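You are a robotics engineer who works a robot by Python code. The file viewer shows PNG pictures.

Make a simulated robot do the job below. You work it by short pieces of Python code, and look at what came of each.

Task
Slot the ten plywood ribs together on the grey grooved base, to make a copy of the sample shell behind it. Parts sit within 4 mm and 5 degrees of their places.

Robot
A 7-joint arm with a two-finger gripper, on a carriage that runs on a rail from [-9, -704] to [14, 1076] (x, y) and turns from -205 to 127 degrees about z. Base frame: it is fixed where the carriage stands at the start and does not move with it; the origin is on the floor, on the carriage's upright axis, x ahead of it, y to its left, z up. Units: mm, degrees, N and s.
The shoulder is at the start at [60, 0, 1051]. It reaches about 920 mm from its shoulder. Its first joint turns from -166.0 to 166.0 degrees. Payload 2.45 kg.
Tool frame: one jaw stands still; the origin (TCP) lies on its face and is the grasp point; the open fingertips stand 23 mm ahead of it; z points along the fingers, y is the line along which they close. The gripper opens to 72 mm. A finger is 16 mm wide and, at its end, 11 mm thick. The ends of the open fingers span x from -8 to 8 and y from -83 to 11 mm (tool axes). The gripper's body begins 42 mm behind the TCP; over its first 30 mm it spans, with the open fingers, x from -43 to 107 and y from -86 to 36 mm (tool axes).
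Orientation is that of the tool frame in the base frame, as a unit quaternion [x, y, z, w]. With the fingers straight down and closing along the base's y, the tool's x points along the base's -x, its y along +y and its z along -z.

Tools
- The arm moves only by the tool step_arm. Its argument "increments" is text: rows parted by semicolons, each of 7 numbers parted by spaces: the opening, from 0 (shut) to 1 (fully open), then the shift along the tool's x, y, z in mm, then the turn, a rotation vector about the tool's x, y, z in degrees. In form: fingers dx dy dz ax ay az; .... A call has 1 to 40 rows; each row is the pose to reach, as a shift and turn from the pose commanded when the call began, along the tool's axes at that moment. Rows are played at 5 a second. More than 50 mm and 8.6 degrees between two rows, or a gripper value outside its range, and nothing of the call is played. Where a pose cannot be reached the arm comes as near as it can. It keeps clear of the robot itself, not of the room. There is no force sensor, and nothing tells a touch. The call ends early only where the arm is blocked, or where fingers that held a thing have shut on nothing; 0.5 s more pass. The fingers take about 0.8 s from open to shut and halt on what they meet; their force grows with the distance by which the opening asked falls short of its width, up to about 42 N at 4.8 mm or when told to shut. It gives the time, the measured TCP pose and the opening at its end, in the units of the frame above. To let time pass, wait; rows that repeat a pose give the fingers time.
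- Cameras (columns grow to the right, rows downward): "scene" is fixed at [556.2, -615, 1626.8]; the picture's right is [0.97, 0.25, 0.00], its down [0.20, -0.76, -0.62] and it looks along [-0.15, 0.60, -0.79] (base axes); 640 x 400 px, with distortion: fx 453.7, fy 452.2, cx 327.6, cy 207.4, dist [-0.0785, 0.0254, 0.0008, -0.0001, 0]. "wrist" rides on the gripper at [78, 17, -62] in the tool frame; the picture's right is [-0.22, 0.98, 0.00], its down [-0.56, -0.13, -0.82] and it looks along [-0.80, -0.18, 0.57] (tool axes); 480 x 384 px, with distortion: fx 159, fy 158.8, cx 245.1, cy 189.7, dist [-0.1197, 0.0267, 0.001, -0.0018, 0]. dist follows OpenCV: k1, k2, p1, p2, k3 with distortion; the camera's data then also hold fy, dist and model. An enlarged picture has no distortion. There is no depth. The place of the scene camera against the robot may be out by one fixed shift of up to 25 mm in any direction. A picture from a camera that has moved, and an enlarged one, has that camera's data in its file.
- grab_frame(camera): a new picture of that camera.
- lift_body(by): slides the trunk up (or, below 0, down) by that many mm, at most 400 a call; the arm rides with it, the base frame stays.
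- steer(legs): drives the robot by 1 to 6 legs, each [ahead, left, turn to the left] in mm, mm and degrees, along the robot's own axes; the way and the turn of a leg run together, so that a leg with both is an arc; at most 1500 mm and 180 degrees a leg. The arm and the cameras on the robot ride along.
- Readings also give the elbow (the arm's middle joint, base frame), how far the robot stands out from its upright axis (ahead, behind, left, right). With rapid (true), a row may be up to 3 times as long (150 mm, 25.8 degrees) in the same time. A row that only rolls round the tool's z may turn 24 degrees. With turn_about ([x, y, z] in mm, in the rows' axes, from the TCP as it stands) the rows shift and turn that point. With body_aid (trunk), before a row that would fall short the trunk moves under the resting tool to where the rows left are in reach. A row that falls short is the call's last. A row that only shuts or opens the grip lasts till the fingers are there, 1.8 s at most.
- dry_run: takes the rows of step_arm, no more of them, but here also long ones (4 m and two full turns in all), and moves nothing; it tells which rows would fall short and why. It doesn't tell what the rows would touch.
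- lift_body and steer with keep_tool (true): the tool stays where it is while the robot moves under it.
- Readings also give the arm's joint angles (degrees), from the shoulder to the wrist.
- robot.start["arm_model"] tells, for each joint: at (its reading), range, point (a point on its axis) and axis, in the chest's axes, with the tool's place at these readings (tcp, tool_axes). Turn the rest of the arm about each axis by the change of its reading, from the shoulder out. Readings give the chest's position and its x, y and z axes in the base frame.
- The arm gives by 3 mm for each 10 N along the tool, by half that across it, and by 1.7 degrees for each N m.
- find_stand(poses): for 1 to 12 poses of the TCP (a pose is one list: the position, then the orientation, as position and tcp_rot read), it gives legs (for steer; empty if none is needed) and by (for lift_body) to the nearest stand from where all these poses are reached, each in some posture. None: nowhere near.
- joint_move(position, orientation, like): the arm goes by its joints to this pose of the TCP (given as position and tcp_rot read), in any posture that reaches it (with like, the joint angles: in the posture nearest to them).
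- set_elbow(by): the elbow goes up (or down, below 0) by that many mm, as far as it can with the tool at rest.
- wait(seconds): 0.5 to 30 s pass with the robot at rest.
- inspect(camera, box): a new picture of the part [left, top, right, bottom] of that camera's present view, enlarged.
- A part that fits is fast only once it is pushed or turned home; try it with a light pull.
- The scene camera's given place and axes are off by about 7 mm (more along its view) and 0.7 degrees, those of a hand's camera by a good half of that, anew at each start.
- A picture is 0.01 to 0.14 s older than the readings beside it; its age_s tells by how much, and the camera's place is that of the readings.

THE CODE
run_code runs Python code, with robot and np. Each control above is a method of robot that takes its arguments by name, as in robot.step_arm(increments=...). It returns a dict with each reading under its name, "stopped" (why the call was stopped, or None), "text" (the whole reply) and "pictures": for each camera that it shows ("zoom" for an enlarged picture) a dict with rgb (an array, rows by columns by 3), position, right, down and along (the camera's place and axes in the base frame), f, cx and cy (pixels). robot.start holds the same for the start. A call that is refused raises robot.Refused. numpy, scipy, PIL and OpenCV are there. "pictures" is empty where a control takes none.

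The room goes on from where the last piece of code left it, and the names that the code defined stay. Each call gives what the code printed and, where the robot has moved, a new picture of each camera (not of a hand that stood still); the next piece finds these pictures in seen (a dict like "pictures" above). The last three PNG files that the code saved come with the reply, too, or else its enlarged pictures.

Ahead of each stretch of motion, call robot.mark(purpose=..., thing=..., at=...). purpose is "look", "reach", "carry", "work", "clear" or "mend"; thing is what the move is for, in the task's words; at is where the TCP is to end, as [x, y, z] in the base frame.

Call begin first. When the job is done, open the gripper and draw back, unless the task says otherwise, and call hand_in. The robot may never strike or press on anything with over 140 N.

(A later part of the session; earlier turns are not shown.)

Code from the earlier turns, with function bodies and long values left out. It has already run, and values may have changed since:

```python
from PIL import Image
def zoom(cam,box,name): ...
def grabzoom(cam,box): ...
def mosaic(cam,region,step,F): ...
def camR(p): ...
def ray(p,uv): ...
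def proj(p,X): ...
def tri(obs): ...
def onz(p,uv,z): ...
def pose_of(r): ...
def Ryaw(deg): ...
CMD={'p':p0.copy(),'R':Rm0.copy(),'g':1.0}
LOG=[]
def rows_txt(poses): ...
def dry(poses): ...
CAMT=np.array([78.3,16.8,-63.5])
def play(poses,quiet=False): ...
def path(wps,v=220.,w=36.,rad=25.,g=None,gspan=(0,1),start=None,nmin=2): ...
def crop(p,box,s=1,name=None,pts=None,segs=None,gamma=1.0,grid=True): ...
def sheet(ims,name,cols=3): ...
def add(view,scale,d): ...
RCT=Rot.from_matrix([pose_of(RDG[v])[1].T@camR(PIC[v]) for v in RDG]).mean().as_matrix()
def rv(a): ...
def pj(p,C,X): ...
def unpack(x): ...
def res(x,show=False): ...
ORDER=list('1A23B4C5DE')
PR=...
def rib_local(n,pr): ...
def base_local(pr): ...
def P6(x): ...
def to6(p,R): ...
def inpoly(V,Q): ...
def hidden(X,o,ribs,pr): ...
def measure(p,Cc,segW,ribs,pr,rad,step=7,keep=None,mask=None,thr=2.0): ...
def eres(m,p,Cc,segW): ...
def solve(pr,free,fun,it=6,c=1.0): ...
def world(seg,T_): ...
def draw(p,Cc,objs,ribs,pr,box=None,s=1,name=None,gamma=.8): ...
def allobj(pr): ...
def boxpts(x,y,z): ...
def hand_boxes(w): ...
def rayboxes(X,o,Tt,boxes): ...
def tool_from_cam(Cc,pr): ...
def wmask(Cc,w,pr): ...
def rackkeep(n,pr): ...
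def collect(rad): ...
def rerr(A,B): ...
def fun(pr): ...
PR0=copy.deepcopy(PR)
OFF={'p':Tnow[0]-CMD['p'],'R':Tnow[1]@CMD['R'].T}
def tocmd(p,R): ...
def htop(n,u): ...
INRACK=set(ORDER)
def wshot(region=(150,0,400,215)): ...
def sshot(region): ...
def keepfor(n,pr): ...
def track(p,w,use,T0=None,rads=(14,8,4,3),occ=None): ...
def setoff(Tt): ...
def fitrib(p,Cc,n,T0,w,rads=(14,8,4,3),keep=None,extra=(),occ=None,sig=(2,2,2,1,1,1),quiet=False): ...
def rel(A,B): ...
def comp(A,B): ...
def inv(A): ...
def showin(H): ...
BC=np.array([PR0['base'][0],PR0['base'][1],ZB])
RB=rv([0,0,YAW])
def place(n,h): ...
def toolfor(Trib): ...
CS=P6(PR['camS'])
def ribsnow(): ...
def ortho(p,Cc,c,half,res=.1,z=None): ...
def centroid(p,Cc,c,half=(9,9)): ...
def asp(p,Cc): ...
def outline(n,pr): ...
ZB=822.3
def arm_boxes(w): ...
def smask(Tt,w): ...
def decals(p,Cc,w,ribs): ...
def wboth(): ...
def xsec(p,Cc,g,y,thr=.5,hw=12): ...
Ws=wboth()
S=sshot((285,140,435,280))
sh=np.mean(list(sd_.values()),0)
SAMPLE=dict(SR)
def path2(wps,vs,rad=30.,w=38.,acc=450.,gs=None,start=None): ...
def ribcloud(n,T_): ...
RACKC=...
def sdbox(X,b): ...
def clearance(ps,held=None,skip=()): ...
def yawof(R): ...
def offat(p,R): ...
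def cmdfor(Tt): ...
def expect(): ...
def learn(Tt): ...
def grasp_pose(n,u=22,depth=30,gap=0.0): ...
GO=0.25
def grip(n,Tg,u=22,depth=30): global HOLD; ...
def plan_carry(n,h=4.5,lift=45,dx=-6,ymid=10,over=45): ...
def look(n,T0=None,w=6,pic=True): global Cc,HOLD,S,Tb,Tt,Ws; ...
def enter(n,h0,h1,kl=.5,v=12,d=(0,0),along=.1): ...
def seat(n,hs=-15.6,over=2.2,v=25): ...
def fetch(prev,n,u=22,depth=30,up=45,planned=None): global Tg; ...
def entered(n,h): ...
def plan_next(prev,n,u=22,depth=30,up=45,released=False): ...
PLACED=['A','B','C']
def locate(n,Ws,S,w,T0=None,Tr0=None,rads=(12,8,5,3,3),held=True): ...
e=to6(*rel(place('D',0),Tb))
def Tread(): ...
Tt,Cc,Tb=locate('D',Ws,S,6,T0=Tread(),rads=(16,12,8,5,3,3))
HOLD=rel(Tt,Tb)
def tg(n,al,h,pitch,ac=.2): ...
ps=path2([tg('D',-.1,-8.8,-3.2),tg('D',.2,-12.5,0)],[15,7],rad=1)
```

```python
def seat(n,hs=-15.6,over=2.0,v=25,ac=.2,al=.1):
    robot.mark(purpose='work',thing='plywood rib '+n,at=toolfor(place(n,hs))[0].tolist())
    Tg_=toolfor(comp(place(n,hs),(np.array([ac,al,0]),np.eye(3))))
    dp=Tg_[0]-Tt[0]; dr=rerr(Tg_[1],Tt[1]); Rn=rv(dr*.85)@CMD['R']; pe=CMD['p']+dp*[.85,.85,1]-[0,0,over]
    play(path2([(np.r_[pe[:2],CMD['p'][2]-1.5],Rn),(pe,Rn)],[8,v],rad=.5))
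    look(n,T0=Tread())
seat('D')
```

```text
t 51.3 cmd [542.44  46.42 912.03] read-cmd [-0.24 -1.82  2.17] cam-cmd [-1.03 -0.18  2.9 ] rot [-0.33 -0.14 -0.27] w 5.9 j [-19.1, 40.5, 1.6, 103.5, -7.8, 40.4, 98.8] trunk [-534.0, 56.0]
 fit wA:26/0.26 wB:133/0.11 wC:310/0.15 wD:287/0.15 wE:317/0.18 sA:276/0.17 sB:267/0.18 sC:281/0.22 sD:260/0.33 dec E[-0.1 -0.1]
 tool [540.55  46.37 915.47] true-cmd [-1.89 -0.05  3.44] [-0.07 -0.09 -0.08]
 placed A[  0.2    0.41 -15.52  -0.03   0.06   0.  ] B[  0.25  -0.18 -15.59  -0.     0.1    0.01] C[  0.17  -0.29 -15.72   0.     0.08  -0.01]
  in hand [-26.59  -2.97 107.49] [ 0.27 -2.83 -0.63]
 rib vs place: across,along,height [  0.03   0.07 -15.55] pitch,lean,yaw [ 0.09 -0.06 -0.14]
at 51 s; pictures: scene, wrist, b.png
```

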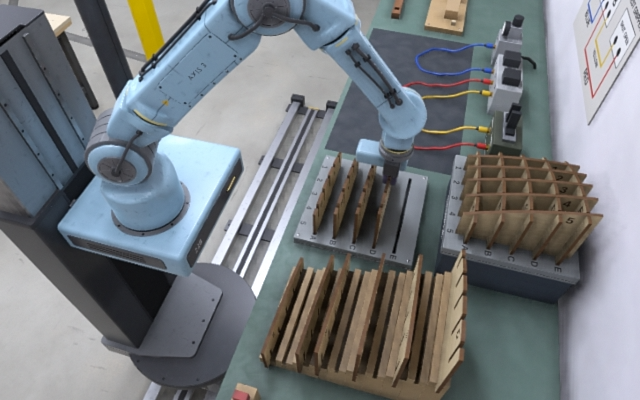

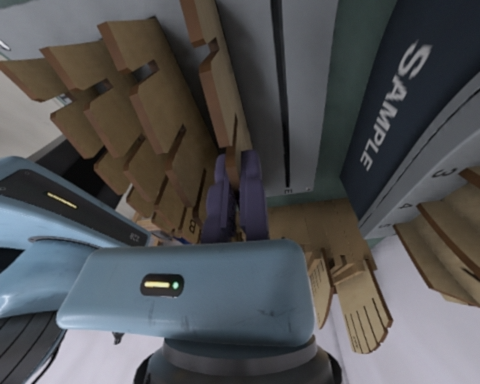

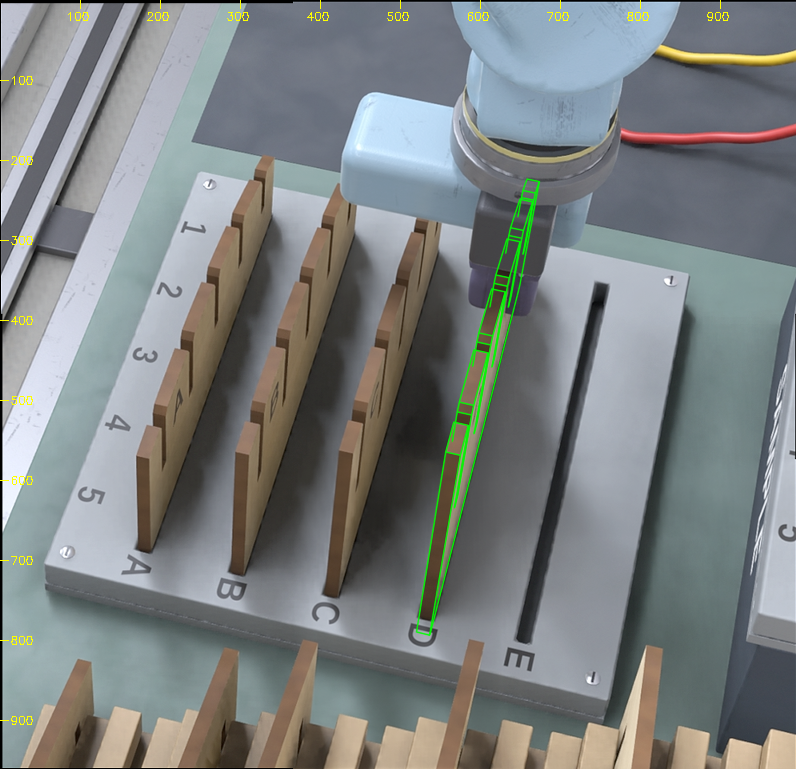

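```python
PLACED.append('D')
pl=plan_next('D','E'); dry(pl[0]+pl[1])
fetch('D','E',planned=pl)
HOLD=comp((np.zeros(3),rv([0,.15,0])),HOLD)
tp,tR=cmdfor(toolfor(comp(place('E',4.5),(np.array([.2,0,0]),np.eye(3))))); c,Rc=CMD['p'],CMD['R']
ps=path2([(c+[0,0,55],Rc),(c+[-31,70,60],Rc),(np.r_[c[0]-36,10,c[2]+50],tR),(tp+[0,0,70],tR),(tp+[0,0,6],tR),(tp,tR)],[110,180,240,160,90,15],rad=[(28,35),(35,40),(50,40),(40,30),2])
print(len(ps)); clearance(ps,'E'); dry(ps);
```

```text
every row is in reach
clear -1:D/0 -1:D/0 0:D/0 1:D/0 12:D/0 28:D/1 39:D/1 56:D/1 66:E/0 39:E/0 24:E/0 21:E/0 13:E/0 1:E/0 1:E/0 0:E/0 0:E/0
t 52.3 cmd [543.44  46.41 915.03] read-cmd [-1.04 -2.31 -0.53] cam-cmd [-1.53 -1.36  0.59] rot [0.08 0.09 0.06] w 18.1 j [-18.9, 40.4, 1.8, 103.5, -7.7, 40.5, 98.4] trunk [-534.0, 56.0]
t 55.6 cmd [ 693.96 -254.52 1038.54] read-cmd [ 0.44 -1.08 -1.44] cam-cmd [-0.55 -2.24 -0.14] rot [ 0.18 -0.17 -0.2 ] w 18.1 j [9.2, 48.3, -2.2, 61.5, -22.2, 83.2, 56.0] trunk [-534.0, 56.0]
track n 450 med 0.23 in 0.97 tool [ 694.12 -254.29 1038.52] true-cmd [ 0.16  0.23 -0.02] [ 0.14 -0.19 -0.23]
err [ 1.42 -0.79 -0.22] [-0.04 -0.01 -0.3 ]
t 56.5 cmd [ 692.74 -254.52 1038.54] read-cmd [-0.54 -0.28 -1.04] cam-cmd [-1.38 -2.3   0.16] rot [ 0.18 -0.18  0.1 ] w 6.2 j [9.2, 48.0, -2.1, 62.0, -22.2, 82.9, 55.7] trunk [-534.0, 56.0]
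track n 214 med 0.16 in 0.97 tool [ 693.09 -254.11 1038.1 ] true-cmd [ 0.35  0.4  -0.44] [ 0.26 -0.26  0.11]
rib E n [359] med 0.11 in 0.99 [ 689.89 -274.88  925.45    0.05    0.16   -0.44] sd [0.06 0.05 0.06 0.04 0.03 0.02]
  in hand [-20.96  -3.06 112.61] [ 0.24 -0.03 -0.36]
  moved [ 0.02  0.61  0.28  0.06  0.1  -0.09]
18
clear 0:rack/rib 7:rack/rib 28:rack/rib 39:5/rib 27:5/rib 23:5/rib 21:5/rib 22:5/rib 27:5/rib 47:5/rib 55:sample/rib 48:D/rib 39:D/rib 36:D/1 26:D/1 24:D/1 24:D/1 24:D/1
every row is in reach
at 57 s; pictures: scene, wrist, a.png
```

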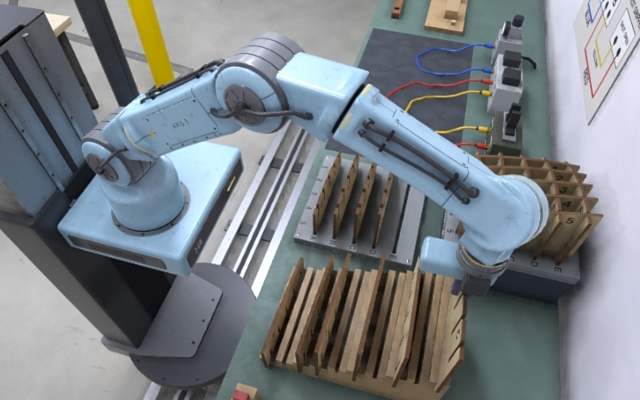

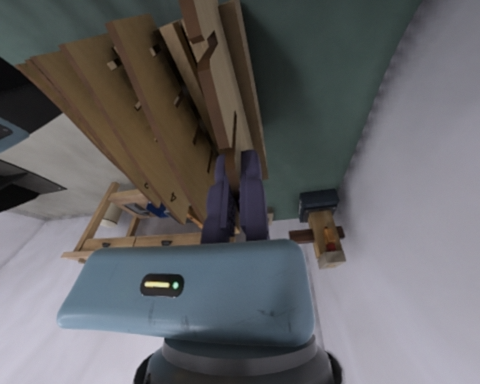

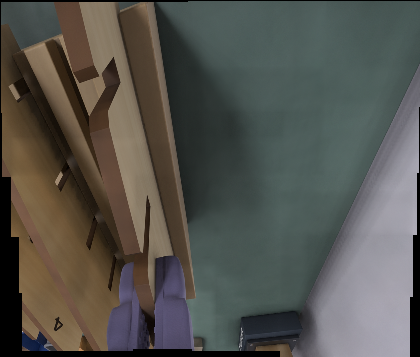

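```python
robot.mark(purpose='carry',thing='plywood rib E',at=toolfor(place('E',-15.6))[0].tolist())
play(ps); INRACK.discard('E'); expect(); SREG=(285,115,460,280); look('E'); learn(Tt)
```

```text
t 60.4 cmd [586.82  46.01 938.56] read-cmd [-0.02  0.59  0.04] cam-cmd [-1.41 -2.45  0.55] rot [0.25 0.11 0.3 ] w 6.2 j [-19.1, 42.8, 0.6, 92.3, -14.4, 52.3, 96.8] trunk [-534.0, 56.0]
 fit wA:25/0.47 wB:60/0.14 wC:187/0.14 wD:342/0.14 wE:347/0.12 sA:280/0.17 sB:308/0.17 sC:328/0.21 sD:359/0.64 sE:399/0.80 dec 
 tool [585.24  46.34 939.52] true-cmd [-1.58  0.33  0.96] [0.26 0.12 0.33]
 placed A[  0.24   0.28 -15.45  -0.02   0.05   0.01] B[  0.31  -0.3  -15.55  -0.     0.08   0.01] C[  0.22  -0.42 -15.62   0.01   0.07  -0.  ] D[ -0.13  -0.1  -15.66   0.01   0.14  -0.  ]
  in hand [-20.93  -3.16 112.65] [ 0.27 -0.   -0.17]
 rib vs place: across,along,height [0.03 0.43 4.57] pitch,lean,yaw [ 0.    0.28 -0.26]
at 60 s; pictures: scene, wrist, b.png
```

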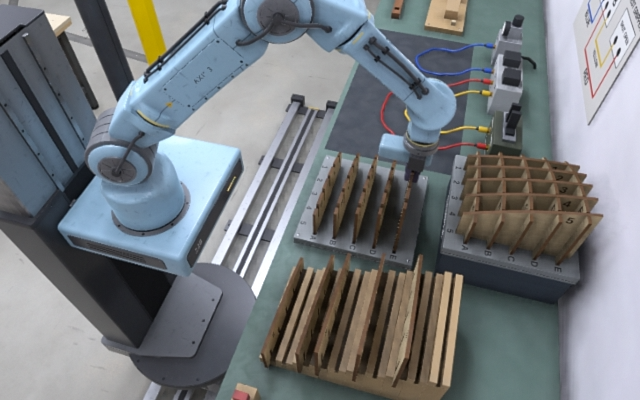

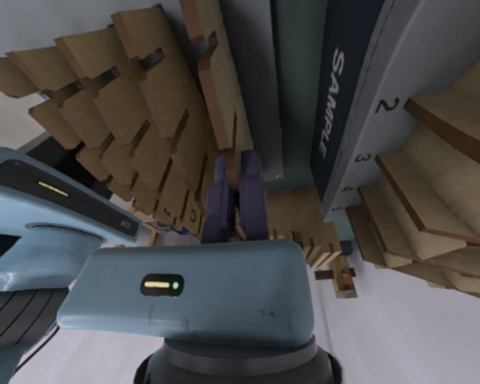

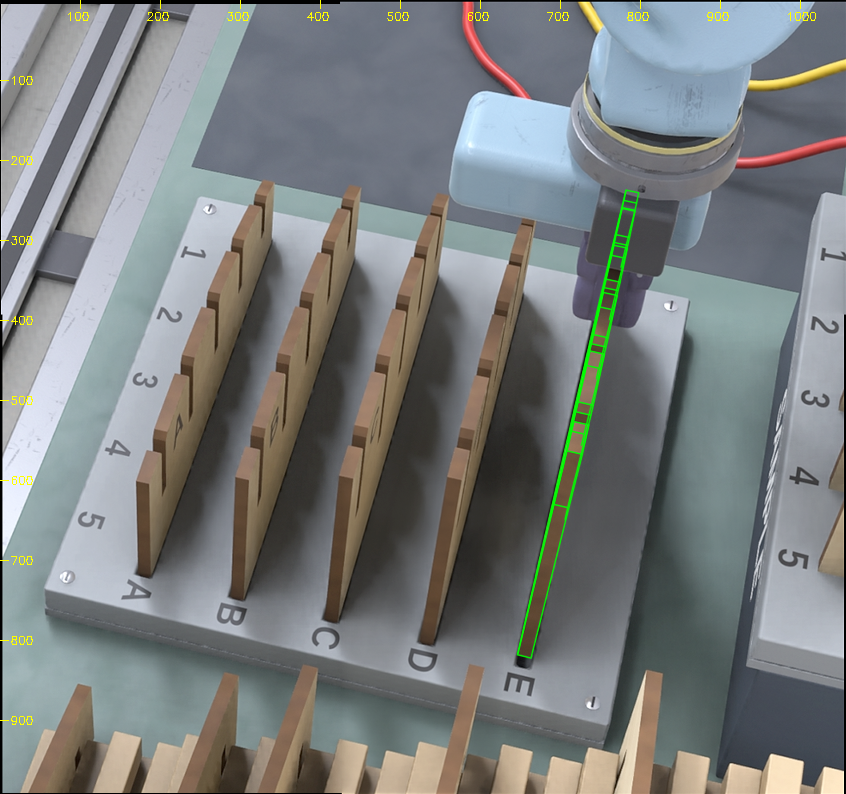

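```python
def trackS(Ws,Cc0,w=6):
    c0=to6(*Cc0); pr={'c':c0.copy()}; ob={n:world(rib_local(n,PR),SAMPLE[n]) for n in ORDER}; ob2=allobj(PR)
    for rad in(5,3,3):
        Cc=P6(pr['c']); Ms=[]
        for p in Ws:
            for n in ORDER:
                m=measure(p,Cc,ob[n],SAMPLE,PR,rad,step=12,keep=lambda X,I:X[:,2]>ZB+sh[2]+2,mask=wmask(Cc,w,PR),thr=3)
                if m: Ms.append((p,'s'+n,ob[n],m))
            for n in 'ABC':
                m=measure(p,Cc,ob2[n],ribsnow(),PR,rad,step=12,keep=keepfor(n,PR),mask=wmask(Cc,w,PR),thr=3)
                if m: Ms.append((p,n,ob2[n],m))
        f=lambda pr:(np.concatenate([eres(m,p,P6(pr['c']),o) for p,n,o,m in Ms]),(pr['c']-c0)/[1,1,1,.2,.2,.2])
        solve(pr,['c'],f,it=6,c=1)
    print([(n,len(m['I']),round(float(np.median(np.abs(eres(m,p,P6(pr['c']),o)))),2)) for p,n,o,m in Ms]); return P6(pr['c'])
Wc=wshot((350,60,480,215))
C2=trackS(Ws+[Wc],Cc); print(to6(*rel(place('E',0),comp(C2,rel(Cc,Tb)))))
sheet([xsec(Ws[0],Cc,4,y) for y in(-30,20,85)],'c')
sheet([crop(S,[630,740,730,850],6,gamma=.7),draw(S,CS,[allobj(PR)['E']],ribsnow(),PR,[630,740,730,850],6),draw(S,CS,[allobj(PR)['E']],ribsnow(),PR,[680,470,780,580],6)],'b')
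draw(Ws[0],Cc,allobj(PR).values(),ribsnow(),PR,[350,0,1100,1400],1,'a');
```

```text
[('s3', 48, 0.31), ('s4', 43, 0.33), ('s5', 11, 0.31), ('A', 23, 0.99), ('B', 57, 0.59), ('C', 180, 0.5), ('sA', 170, 0.57), ('s3', 114, 0.34), ('sB', 40, 0.66), ('s4', 184, 0.37), ('s5', 181, 0.21), ('sA', 23, 0.29), ('s2', 100, 0.53), ('s3', 100, 0.18), ('s4', 46, 0.18), ('s5', 1, 0.23)]
[ 0.28  0.29  4.04 -0.19  0.13 -0.29]
4 -30 [(-0.55, -0.5), (2.4, -4.5), (3.2, -0.6), (4.0, 2.3)] cam [ 23.11 100.78 178.25]
4 20 [(-0.75, -0.7), (2.6, -3.3), (3.25, -1.7), (4.05, 2.0)] cam [ 23.11 100.78 178.25]
4 85 [(-5.55, 3.0), (-1.85, -0.6), (-0.85, -0.6), (2.95, -2.2), (3.3, -2.7), (4.1, 1.9)] cam [ 23.11 100.78 178.25]
at 60 s; pictures: c.png, b.png, a.png
```

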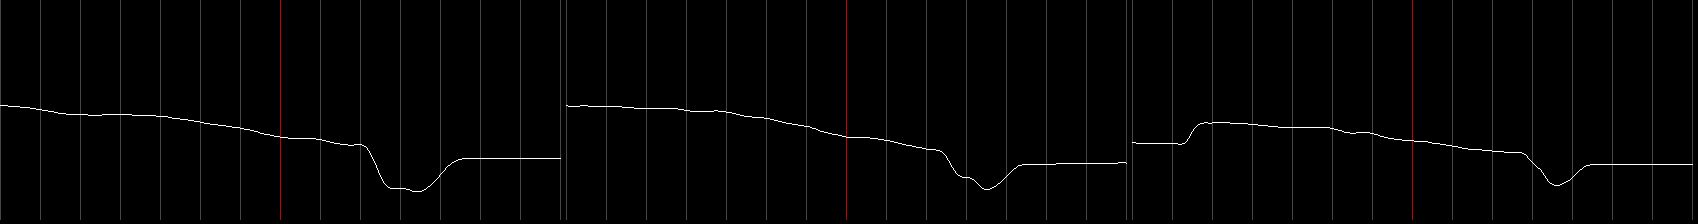

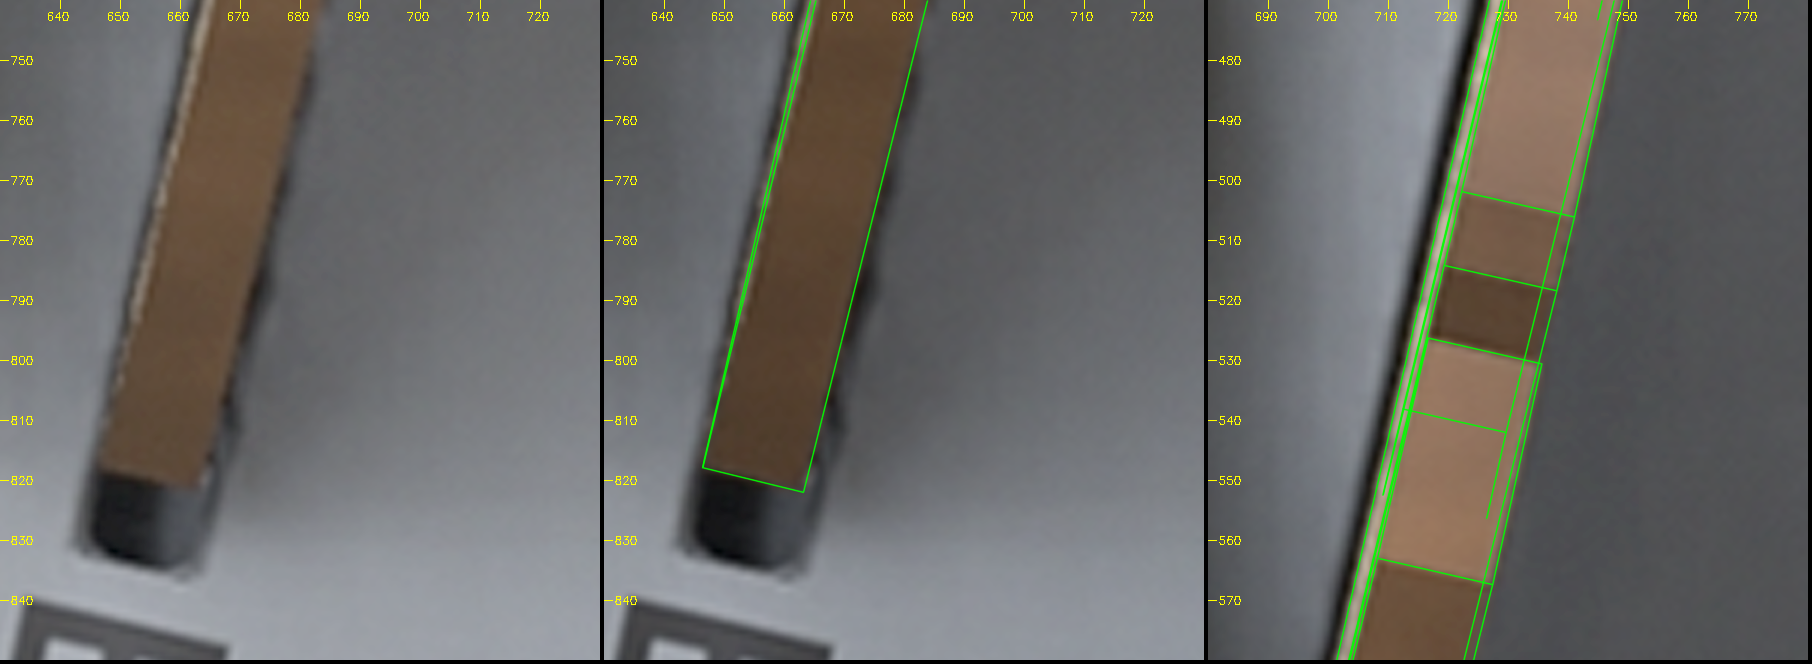

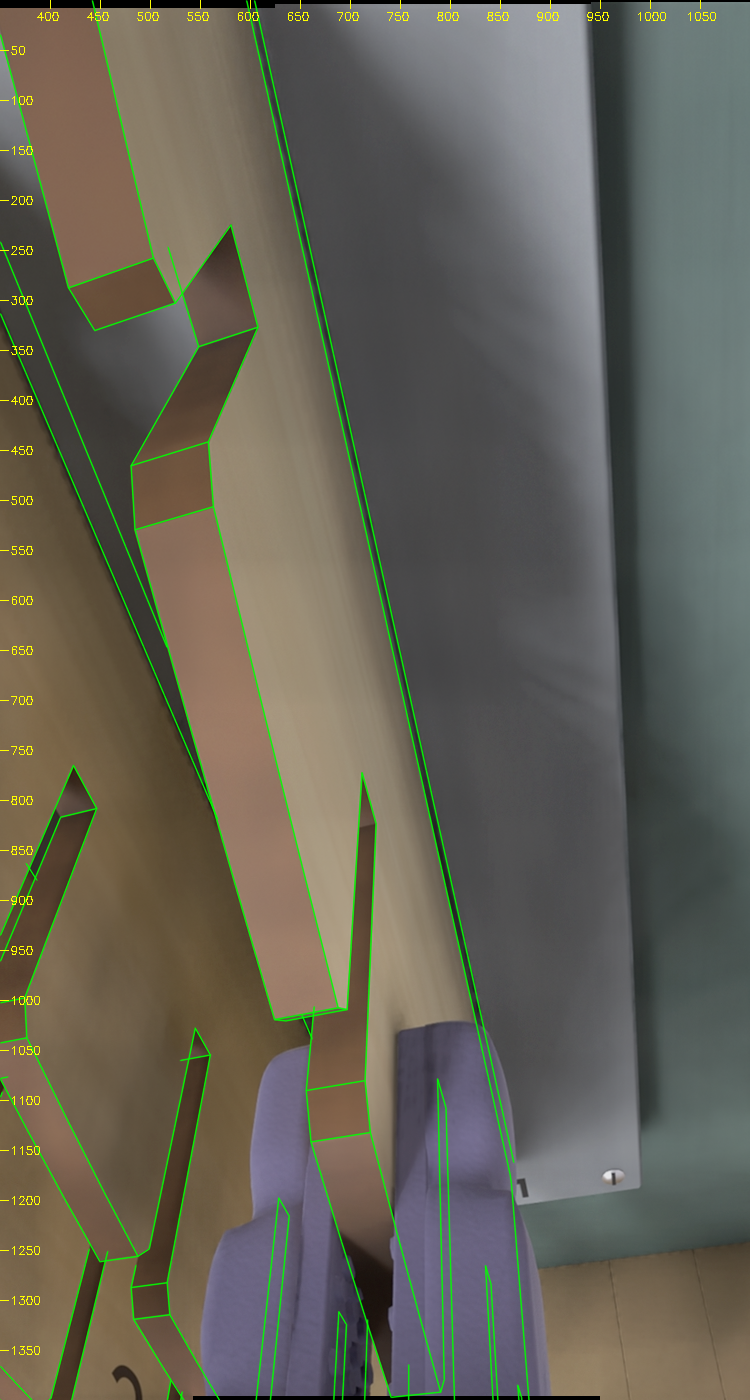

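```python
def hidden(X,o,ribs,pr):
    hid=np.zeros(len(X),bool); t=pr['t'][0]/2
    for n,(p,R) in ribs.items():
        V=outline(n,pr); Xl=(X-p)@R; ol=(o-p)@R; D=ol-Xl; Ln=np.linalg.norm(D,axis=1)
        for w in np.linspace(-t,t,5):
            with np.errstate(all='ignore'): s=(w-Xl[:,0])/D[:,0]
            ok=(s*Ln>.3)&(s<1)&~hid
            if ok.any(): hid[ok]|=inpoly(V,(Xl[ok]+s[ok,None]*D[ok])[:,1:])
        for e in(.4,2,5,9,14,20,30,45,70):
            Q=Xl+e*D/Ln[:,None]; ok=(np.abs(Q[:,0])<t)&~hid&(e<Ln)
            if ok.any(): hid[ok]|=inpoly(V,Q[ok][:,1:])
    return hid
Tt,Cc,Tb=locate('E',Ws,S,6,T0=Tt); HOLD=rel(Tt,Tb); setoff(Tt)
e=to6(*rel(place('E',0),Tb))
def nudge(n,dac,dal,drot,hs,v=12,pre=2.0):
    """turn the command about the rib's lower edge and shift it, then go down so that the rib would be at height hs"""
    Rp=place(n,0)[1]; Rw=Rp@rv(drot)@Rp.T; piv=Tb[0]-OFF['p']; h=(Tb[0]-BC)[2]
    pn=piv+Rw@(CMD['p']-piv)+Rp@np.array([dac,dal,0]); Rn=Rw@CMD['R']
    return play(path2([(pn-[0,0,pre],Rn),(pn-[0,0,h-hs],Rn)],[12,v],rad=.3) if h-hs>pre+.5 else path2([(pn-[0,0,h-hs],Rn)],[12]))
assert abs(e[0]-.1)<.35 and abs(e[5]+.27)<.1
nudge('E',.05-e[0],.15,[.1,0,.55],-3.5); look('E',T0=Tread())
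```

```text
fit wA:25/0.43 wB:60/0.15 wC:187/0.14 wD:342/0.14 wE:347/0.12 sA:279/0.17 sB:308/0.17 sC:326/0.21 sD:347/0.58 sE:345/0.62 dec 
 tool [585.23  46.35 939.51] true-cmd [-1.59  0.34  0.96] [0.26 0.12 0.33]
 placed A[  0.24   0.28 -15.45  -0.02   0.05   0.01] B[  0.31  -0.3  -15.55  -0.     0.08   0.01] C[  0.22  -0.41 -15.63   0.01   0.07  -0.  ] D[ -0.14  -0.1  -15.66   0.01   0.14  -0.  ]
  in hand [-20.93  -3.17 112.65] [ 0.27 -0.   -0.17]
 rib vs place: across,along,height [0.02 0.43 4.56] pitch,lean,yaw [ 0.    0.28 -0.26]
t 61.5 cmd [586.65  45.99 930.53] read-cmd [ 0.25 -0.29  0.97] cam-cmd [ 0.31 -1.5   1.24] rot [ 0.15  0.11 -0.25] w 6.2 j [-19.0, 43.5, 0.6, 92.4, -14.0, 51.3, 97.0] trunk [-534.0, 56.0]
 fit wB:37/0.13 wC:160/0.14 wD:327/0.16 wE:300/0.14 sA:279/0.17 sB:308/0.16 sC:312/0.20 sD:335/0.47 sE:282/0.56 dec 
 tool [585.28  46.06 932.17] true-cmd [-1.38  0.07  1.64] [ 0.2   0.1  -0.22]
 placed A[  0.23   0.31 -15.49  -0.01   0.05   0.01] B[  0.31  -0.31 -15.55  -0.     0.08   0.01] C[  0.24  -0.47 -15.62  -0.     0.06  -0.  ] D[  0.03  -0.1  -15.59   0.02   0.07  -0.03]
  in hand [-20.88  -3.05 112.71] [ 0.23  0.04 -0.32]
 rib vs place: across,along,height [ 0.23  0.3  -2.86] pitch,lean,yaw [ 0.09  0.22 -0.12]
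at 61 s; pictures: scene, wrist, b.png
```

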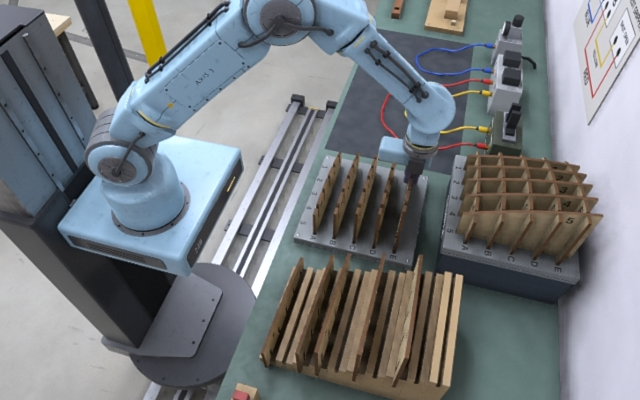

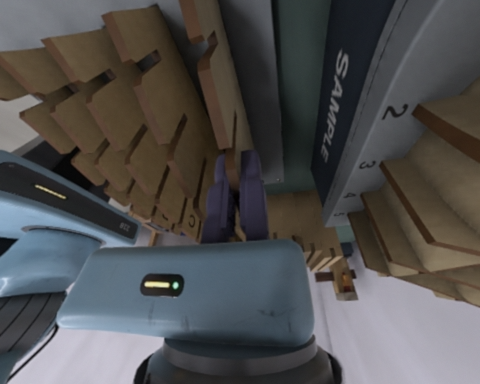

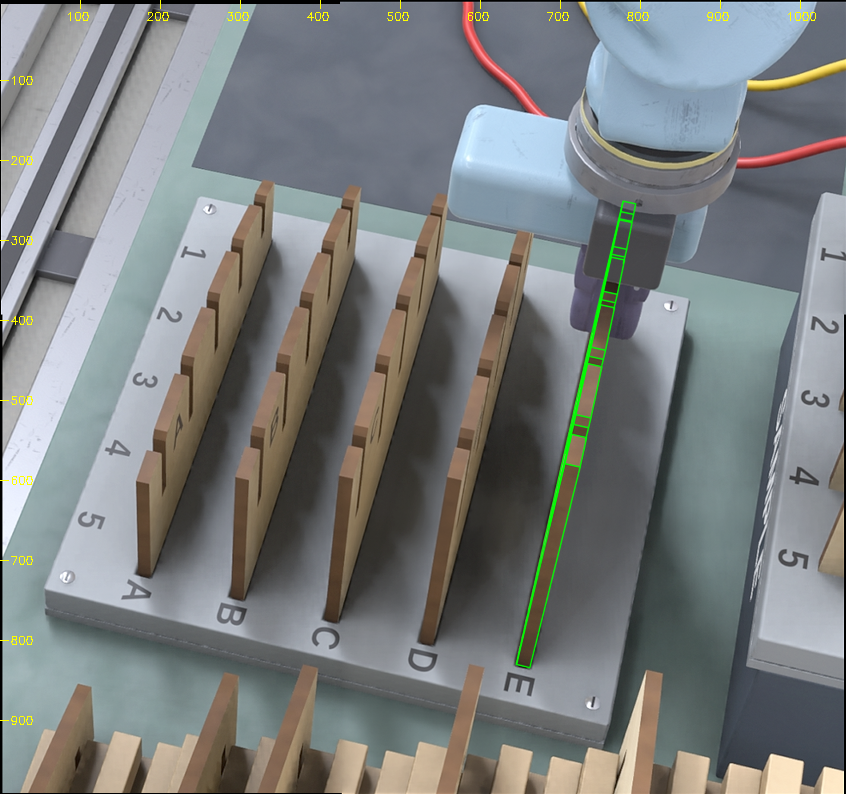

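```python
robot.mark(purpose='work',thing='plywood rib E',at=toolfor(place('E',-15.6))[0].tolist())
nudge('E',-.1,-.15,[0,0,0],-17.4,v=25,pre=1); look('E',T0=Tread())
```

```text
t 62.4 cmd [586.55  45.85 915.99] read-cmd [-0.05 -0.25  3.21] cam-cmd [-1.29 -1.35  2.48] rot [ 0.15 -0.05 -0.25] w 6.2 j [-19.2, 44.7, 0.4, 92.8, -13.4, 49.4, 97.6] trunk [-534.0, 56.0]
 fit wC:106/0.38 wD:318/0.29 wE:299/0.47 sA:276/0.17 sB:309/0.16 sC:293/0.22 sD:310/0.51 sE:273/0.58 dec 
 tool [584.53  45.91 919.57] true-cmd [-2.03  0.06  3.58] [ 0.2  -0.13 -0.21]
 placed A[  0.22   0.35 -15.53  -0.01   0.05   0.01] B[  0.3   -0.31 -15.58  -0.     0.09   0.01] C[  0.24  -0.35 -15.64   0.     0.04   0.  ] D[ -0.08  -0.16 -15.57  -0.     0.02   0.08]
  in hand [-20.94  -3.23 112.65] [ 0.23  0.   -0.22]
 rib vs place: across,along,height [ -0.25   0.08 -15.42] pitch,lean,yaw [ 0.05 -0.01 -0.21]
at 62 s; pictures: scene, wrist, b.png
```

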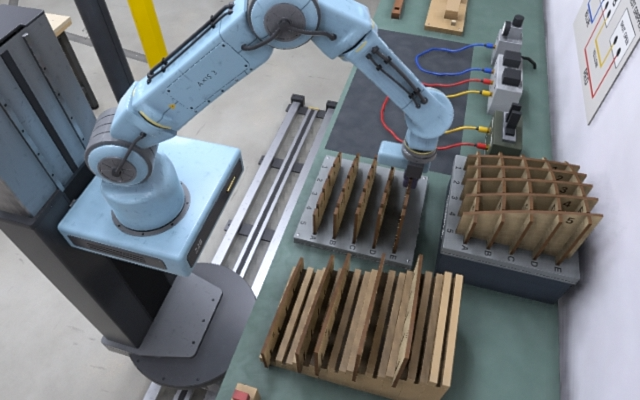

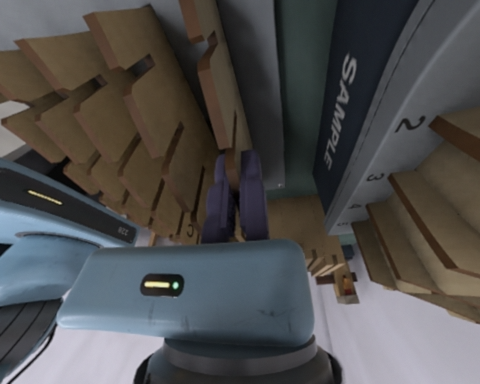

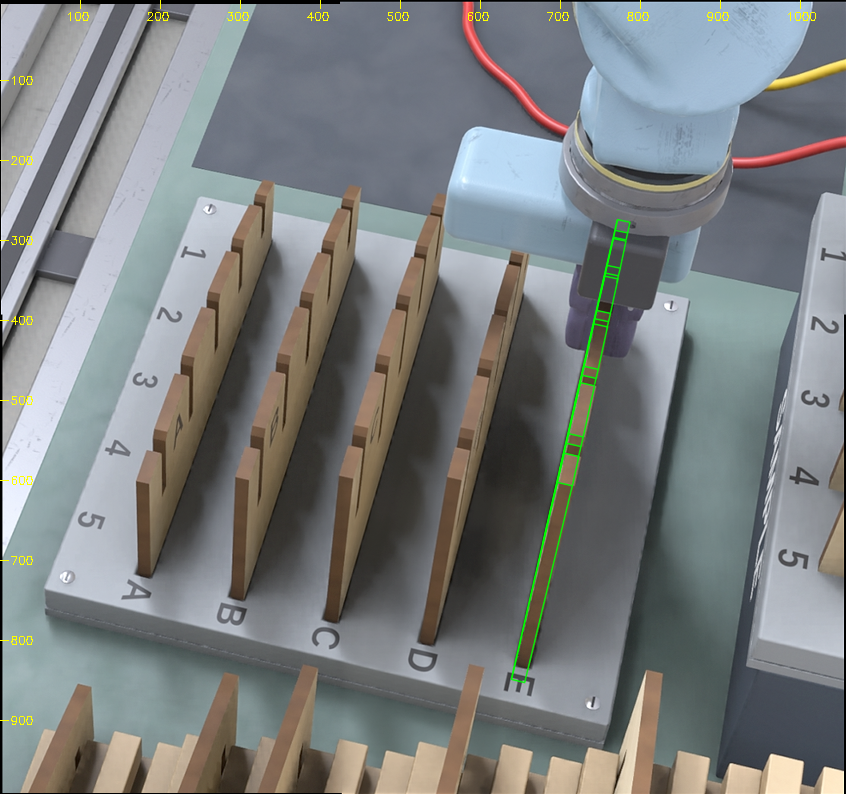

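```python
PLACED.append('E')
GD={'1':23,'2':25,'3':30,'4':30,'5':30}
for n in '12345':
    g=grasp_pose(n,-22,GD[n]); H=rel(g,(PR0['pose'+n][:3],RB)); Tf=comp(place(n,.3),inv(H))
    big=((-43,107),(-86,36),(-150,-42))
    print(n,'final',Tf[0],min((round(float(sdbox((ribcloud(m,P6(PR['pose'+m]))-Tf[0])@Tf[1],big)),1),m) for m in 'ABCDE'),
      'rack',min([(round(float(sdbox((ribcloud(m,P6(PR['pose'+m]))-g[0])@g[1],big)),1),m) for m in '12345' if m>=n]),'bars',round(float(sdbox((RACKC-g[0])@g[1],((-9,9),(-32,14),(-45,24)))),1))
pl=plan_next('E','1',-22,GD['1'],up=70); clearance(pl[0]+pl[1]); dry(pl[0]+pl[1]);
```

```text
1 final [516.27 116.12 892.39] (7.3, 'D') rack (22.2, '2') bars 19.7
2 final [516.01  72.12 908.05] (12.7, 'D') rack (5.7, '3') bars 35.5
3 final [515.75  28.12 916.32] (15.3, 'D') rack (22.3, '4') bars 43.8
4 final [515.49 -15.88 925.39] (23.0, 'E') rack (22.5, '5') bars 50.5
5 final [515.23 -59.87 929.76] (24.9, 'E') rack (22.3, '5') bars 54.0
clear -1:E/0 0:E/0 1:E/0 2:E/0 8:E/0 29:E/0 28:E/0 22:D/0 11:D/0 11:D/0 27:3/0 20:3/0 13:2/0 20:2/0 20:1/0 3:1/0 1:1/0 0:1/0 0:1/0
every row is in reach
at 62 s; pictures: scene, wrist
```

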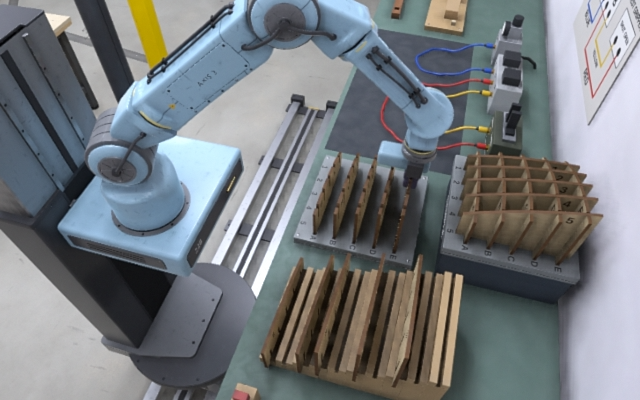

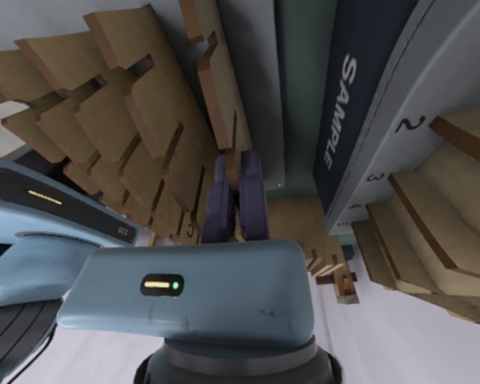

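```python
def plan_next(prev,n,u=22,depth=30,up=45,ht=28):
    gp,gR=cmdfor(grasp_pose(n,u,depth,gap=1.8)); c,Rc=CMD['p'],CMD['R']; side=Rc[:,1]
    rel_=[(c+[0,0,1.5],Rc,GO*.6),(c+side*1.0+[0,0,3],Rc,GO)]
    top=gp+[1.5,0,depth+ht]; a=c+side*2.5+[0,0,up+20]
    ps=path2([(c+side*2.5+[0,0,12],Rc),(a,Rc),(top,gR),(gp+[.5,0,10],gR),(gp,gR)],[90,150,240,100,30],rad=[4,(max(20,up-35),45),(45,ht-12),4],start=rel_[-1])
    return rel_,ps,gp
pl=plan_next('E','1',-22,GD['1'],up=82,ht=50)
fetch('E','1',-22,GD['1'],planned=pl)
```

```text
clear -1:E/0 0:E/0 1:E/0 2:E/0 11:E/0 36:E/0 37:E/0 33:D/0 25:D/0 29:D/0 38:3/0 32:3/0 28:2/0 29:2/0 23:1/0 4:1/0 1:1/0 1:1/0 1:1/0
t 63.0 cmd [587.55  45.84 918.99] read-cmd [-0.35 -0.54 -0.19] cam-cmd [-1.19 -1.54 -0.02] rot [0.23 0.19 0.07] w 17.7 j [-19.1, 44.7, 0.5, 92.7, -13.5, 49.6, 97.2] trunk [-534.0, 56.0]
t 66.9 cmd [ 405.47 -294.27  878.01] read-cmd [-0.87 -1.33  1.29] cam-cmd [ 0.57 -3.23  1.14] rot [ 0.05 -0.07 -0.11] w 17.7 j [24.4, 34.4, 0.1, 131.0, -3.8, 16.6, 62.0] trunk [-534.0, 56.0]
track n 317 med 0.15 in 0.98 tool [ 405.29 -295.93  878.93] true-cmd [-0.17 -1.66  0.92] [ 0.08 -0.12 -0.01]
err [ 0.69 -0.25  0.76] [ 0.11 -0.14  0.15]
t 67.8 cmd [ 404.97 -294.27  878.01] read-cmd [-2.37  0.77  0.29] cam-cmd [-0.61 -1.9   0.26] rot [ 0.13 -0.04 -0.02] w 5.8 j [24.2, 34.5, 0.1, 131.2, -3.7, 16.5, 62.1] trunk [-534.0, 56.0]
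track n 144 med 0.19 in 0.96 tool [ 404.89 -294.97  878.71] true-cmd [-0.09 -0.7   0.7 ] [ 0.01 -0.16  0.03]
rib 1 n [240] med 0.11 in 1.00 [ 402.46 -273.85  808.44   -0.27   -0.06   -0.24] sd [0.04 0.11 0.15 0.21 0.05 0.06]
  in hand [21.02 -2.92 70.27] [ 0.06 -0.32 -0.69]
  moved [ 0.43 -0.19  0.06 -0.27 -0.11  0.1 ]
at 68 s; pictures: scene, wrist, a.png
```

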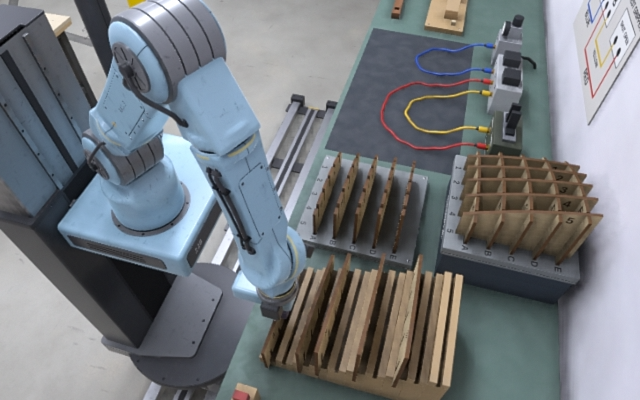

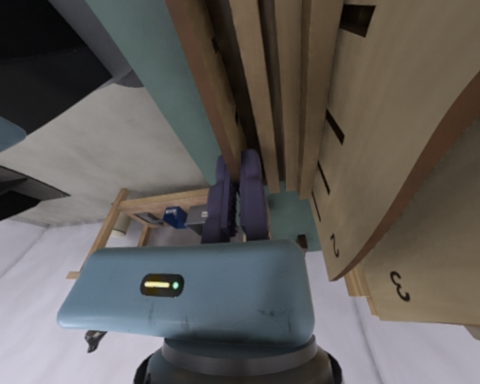

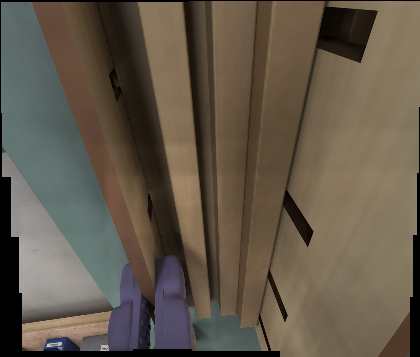

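```python
def grip(n,Tg,u=22,depth=30):
    global HOLD
    g=grasp_pose(n,u,depth); dx=(g[0]-Tg[0])@RB[:,0]; dr=rerr(g[1],Tg[1])*[0,.4,.6]
    pc=CMD['p']+RB[:,0]*(dx+.2); Rc=rv(dr)@CMD['R']
    r=play([(pc,Rc,.17),(pc,Rc,0.0),(pc,Rc,0.0)])
    W=wshot(); Cc,Tt=track(W,6,sorted(INRACK))
    Tb=fitrib(W,Cc,n,P6(PR['pose'+n]),6,keep=rackkeep(n,PR),sig=(1,1,.5,.05,.5,.5)); HOLD=rel(Tt,Tb); showin(HOLD); print('  moved',to6(*Tb)-PR0['pose'+n])
    Image.fromarray(W['rgb'][::4,::4]).save('a.png')
HOLD=comp(HOLD,(np.array([0,.15,0]),rv([.25,0,0]))); showin(HOLD)
def hE(n): return htop(n,-88)
def plan_cross(n,zc=975,h=None,lift=None):
    h=hE(n)+5 if h is None else h
    tp,tR=cmdfor(toolfor(comp(place(n,h),(np.array([0,-.2,0]),np.eye(3))))); c,Rc=CMD['p'],CMD['R']; zt=zc+HOLD[0][2]
    a=np.r_[c[:2],zt-10 if lift is None else c[2]+lift]; b=np.r_[tp[:2],max(zt,tp[2]+30)]
    return path2([(a,Rc),(b,tR),(tp+[0,0,6],tR),(tp,tR)],[150,220,90,15],rad=[(a[2]-c[2]-35,80),(60,b[2]-tp[2]-14),2],w=40)
ps=plan_cross('1'); print(len(ps)); clearance(ps,'1'); dry(ps);
```

```text
in hand [21.17 -2.92 70.28] [ 0.06 -0.07 -0.68]
21
clear 0:rack/rib 8:rack/rib 25:rack/rib 45:2/0 46:2/rib 42:2/rib 43:2/rib 35:3/rib 35:3/rib 46:3/rib 42:C/rib 28:D/rib 26:E/rib 27:E/rib 37:E/rib 46:E/rib 35:E/rib 19:E/rib 8:E/rib 5:E/rib 3:E/rib
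every row is in reach
at 68 s; pictures: scene, wrist
```

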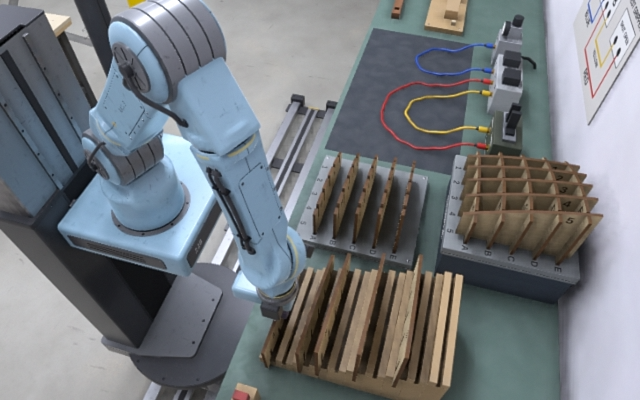

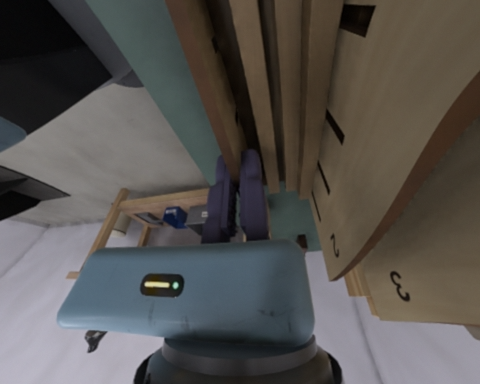

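```python
robot.mark(purpose='carry',thing='plywood rib 1',at=toolfor(place('1',.3))[0].tolist())
play(ps); INRACK.discard('1'); expect()
def wboth(): return [wshot((60,0,330,240))]
SREG=(290,100,460,270)
look('1',T0=Tread()); learn(Tt)
draw(Ws[0],Cc,allobj(PR).values(),ribsnow(),PR,None,.9,'a'); draw(S,CS,[allobj(PR)['1']],ribsnow(),PR,None,1.4,'b');
```

```text
t 72.3 cmd [518.12 116.49 971.55] read-cmd [ 0.08 -1.59 -0.55] cam-cmd [-0.17 -0.83  1.33] rot [0.24 0.13 0.09] w 5.8 j [-12.4, 38.3, 24.3, 98.8, -34.6, 55.2, 32.0] trunk [-534.0, 56.0]
 fit w1:321/0.12 wB:327/0.12 w4:67/0.32 wC:417/0.13 w5:94/0.15 wD:390/0.15 wE:280/0.29 sA:279/0.19 sB:309/0.18 sC:333/0.22 sD:365/0.43 sE:379/1.21 s1:400/0.30 dec 
 tool [516.86 115.93 973.74] true-cmd [-1.26 -0.55  2.19] [0.28 0.14 0.17]
 placed A[  0.19   0.36 -15.53   0.     0.09  -0.  ] B[  0.35  -0.32 -15.59   0.     0.04   0.02] C[  0.26  -0.41 -15.72  -0.     0.03   0.  ] D[ -0.     0.   -15.71   0.03   0.05   0.01] E[ -0.19   0.11 -15.63  -0.01   0.03  -0.15]
  in hand [21.15 -2.87 70.33] [-0.02 -0.15 -0.74]
 rib vs place: across,along,height [ 0.21 -1.12 81.18] pitch,lean,yaw [ 0.09 -0.28  0.13]
at 72 s; pictures: scene, wrist, a.png, b.png
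```

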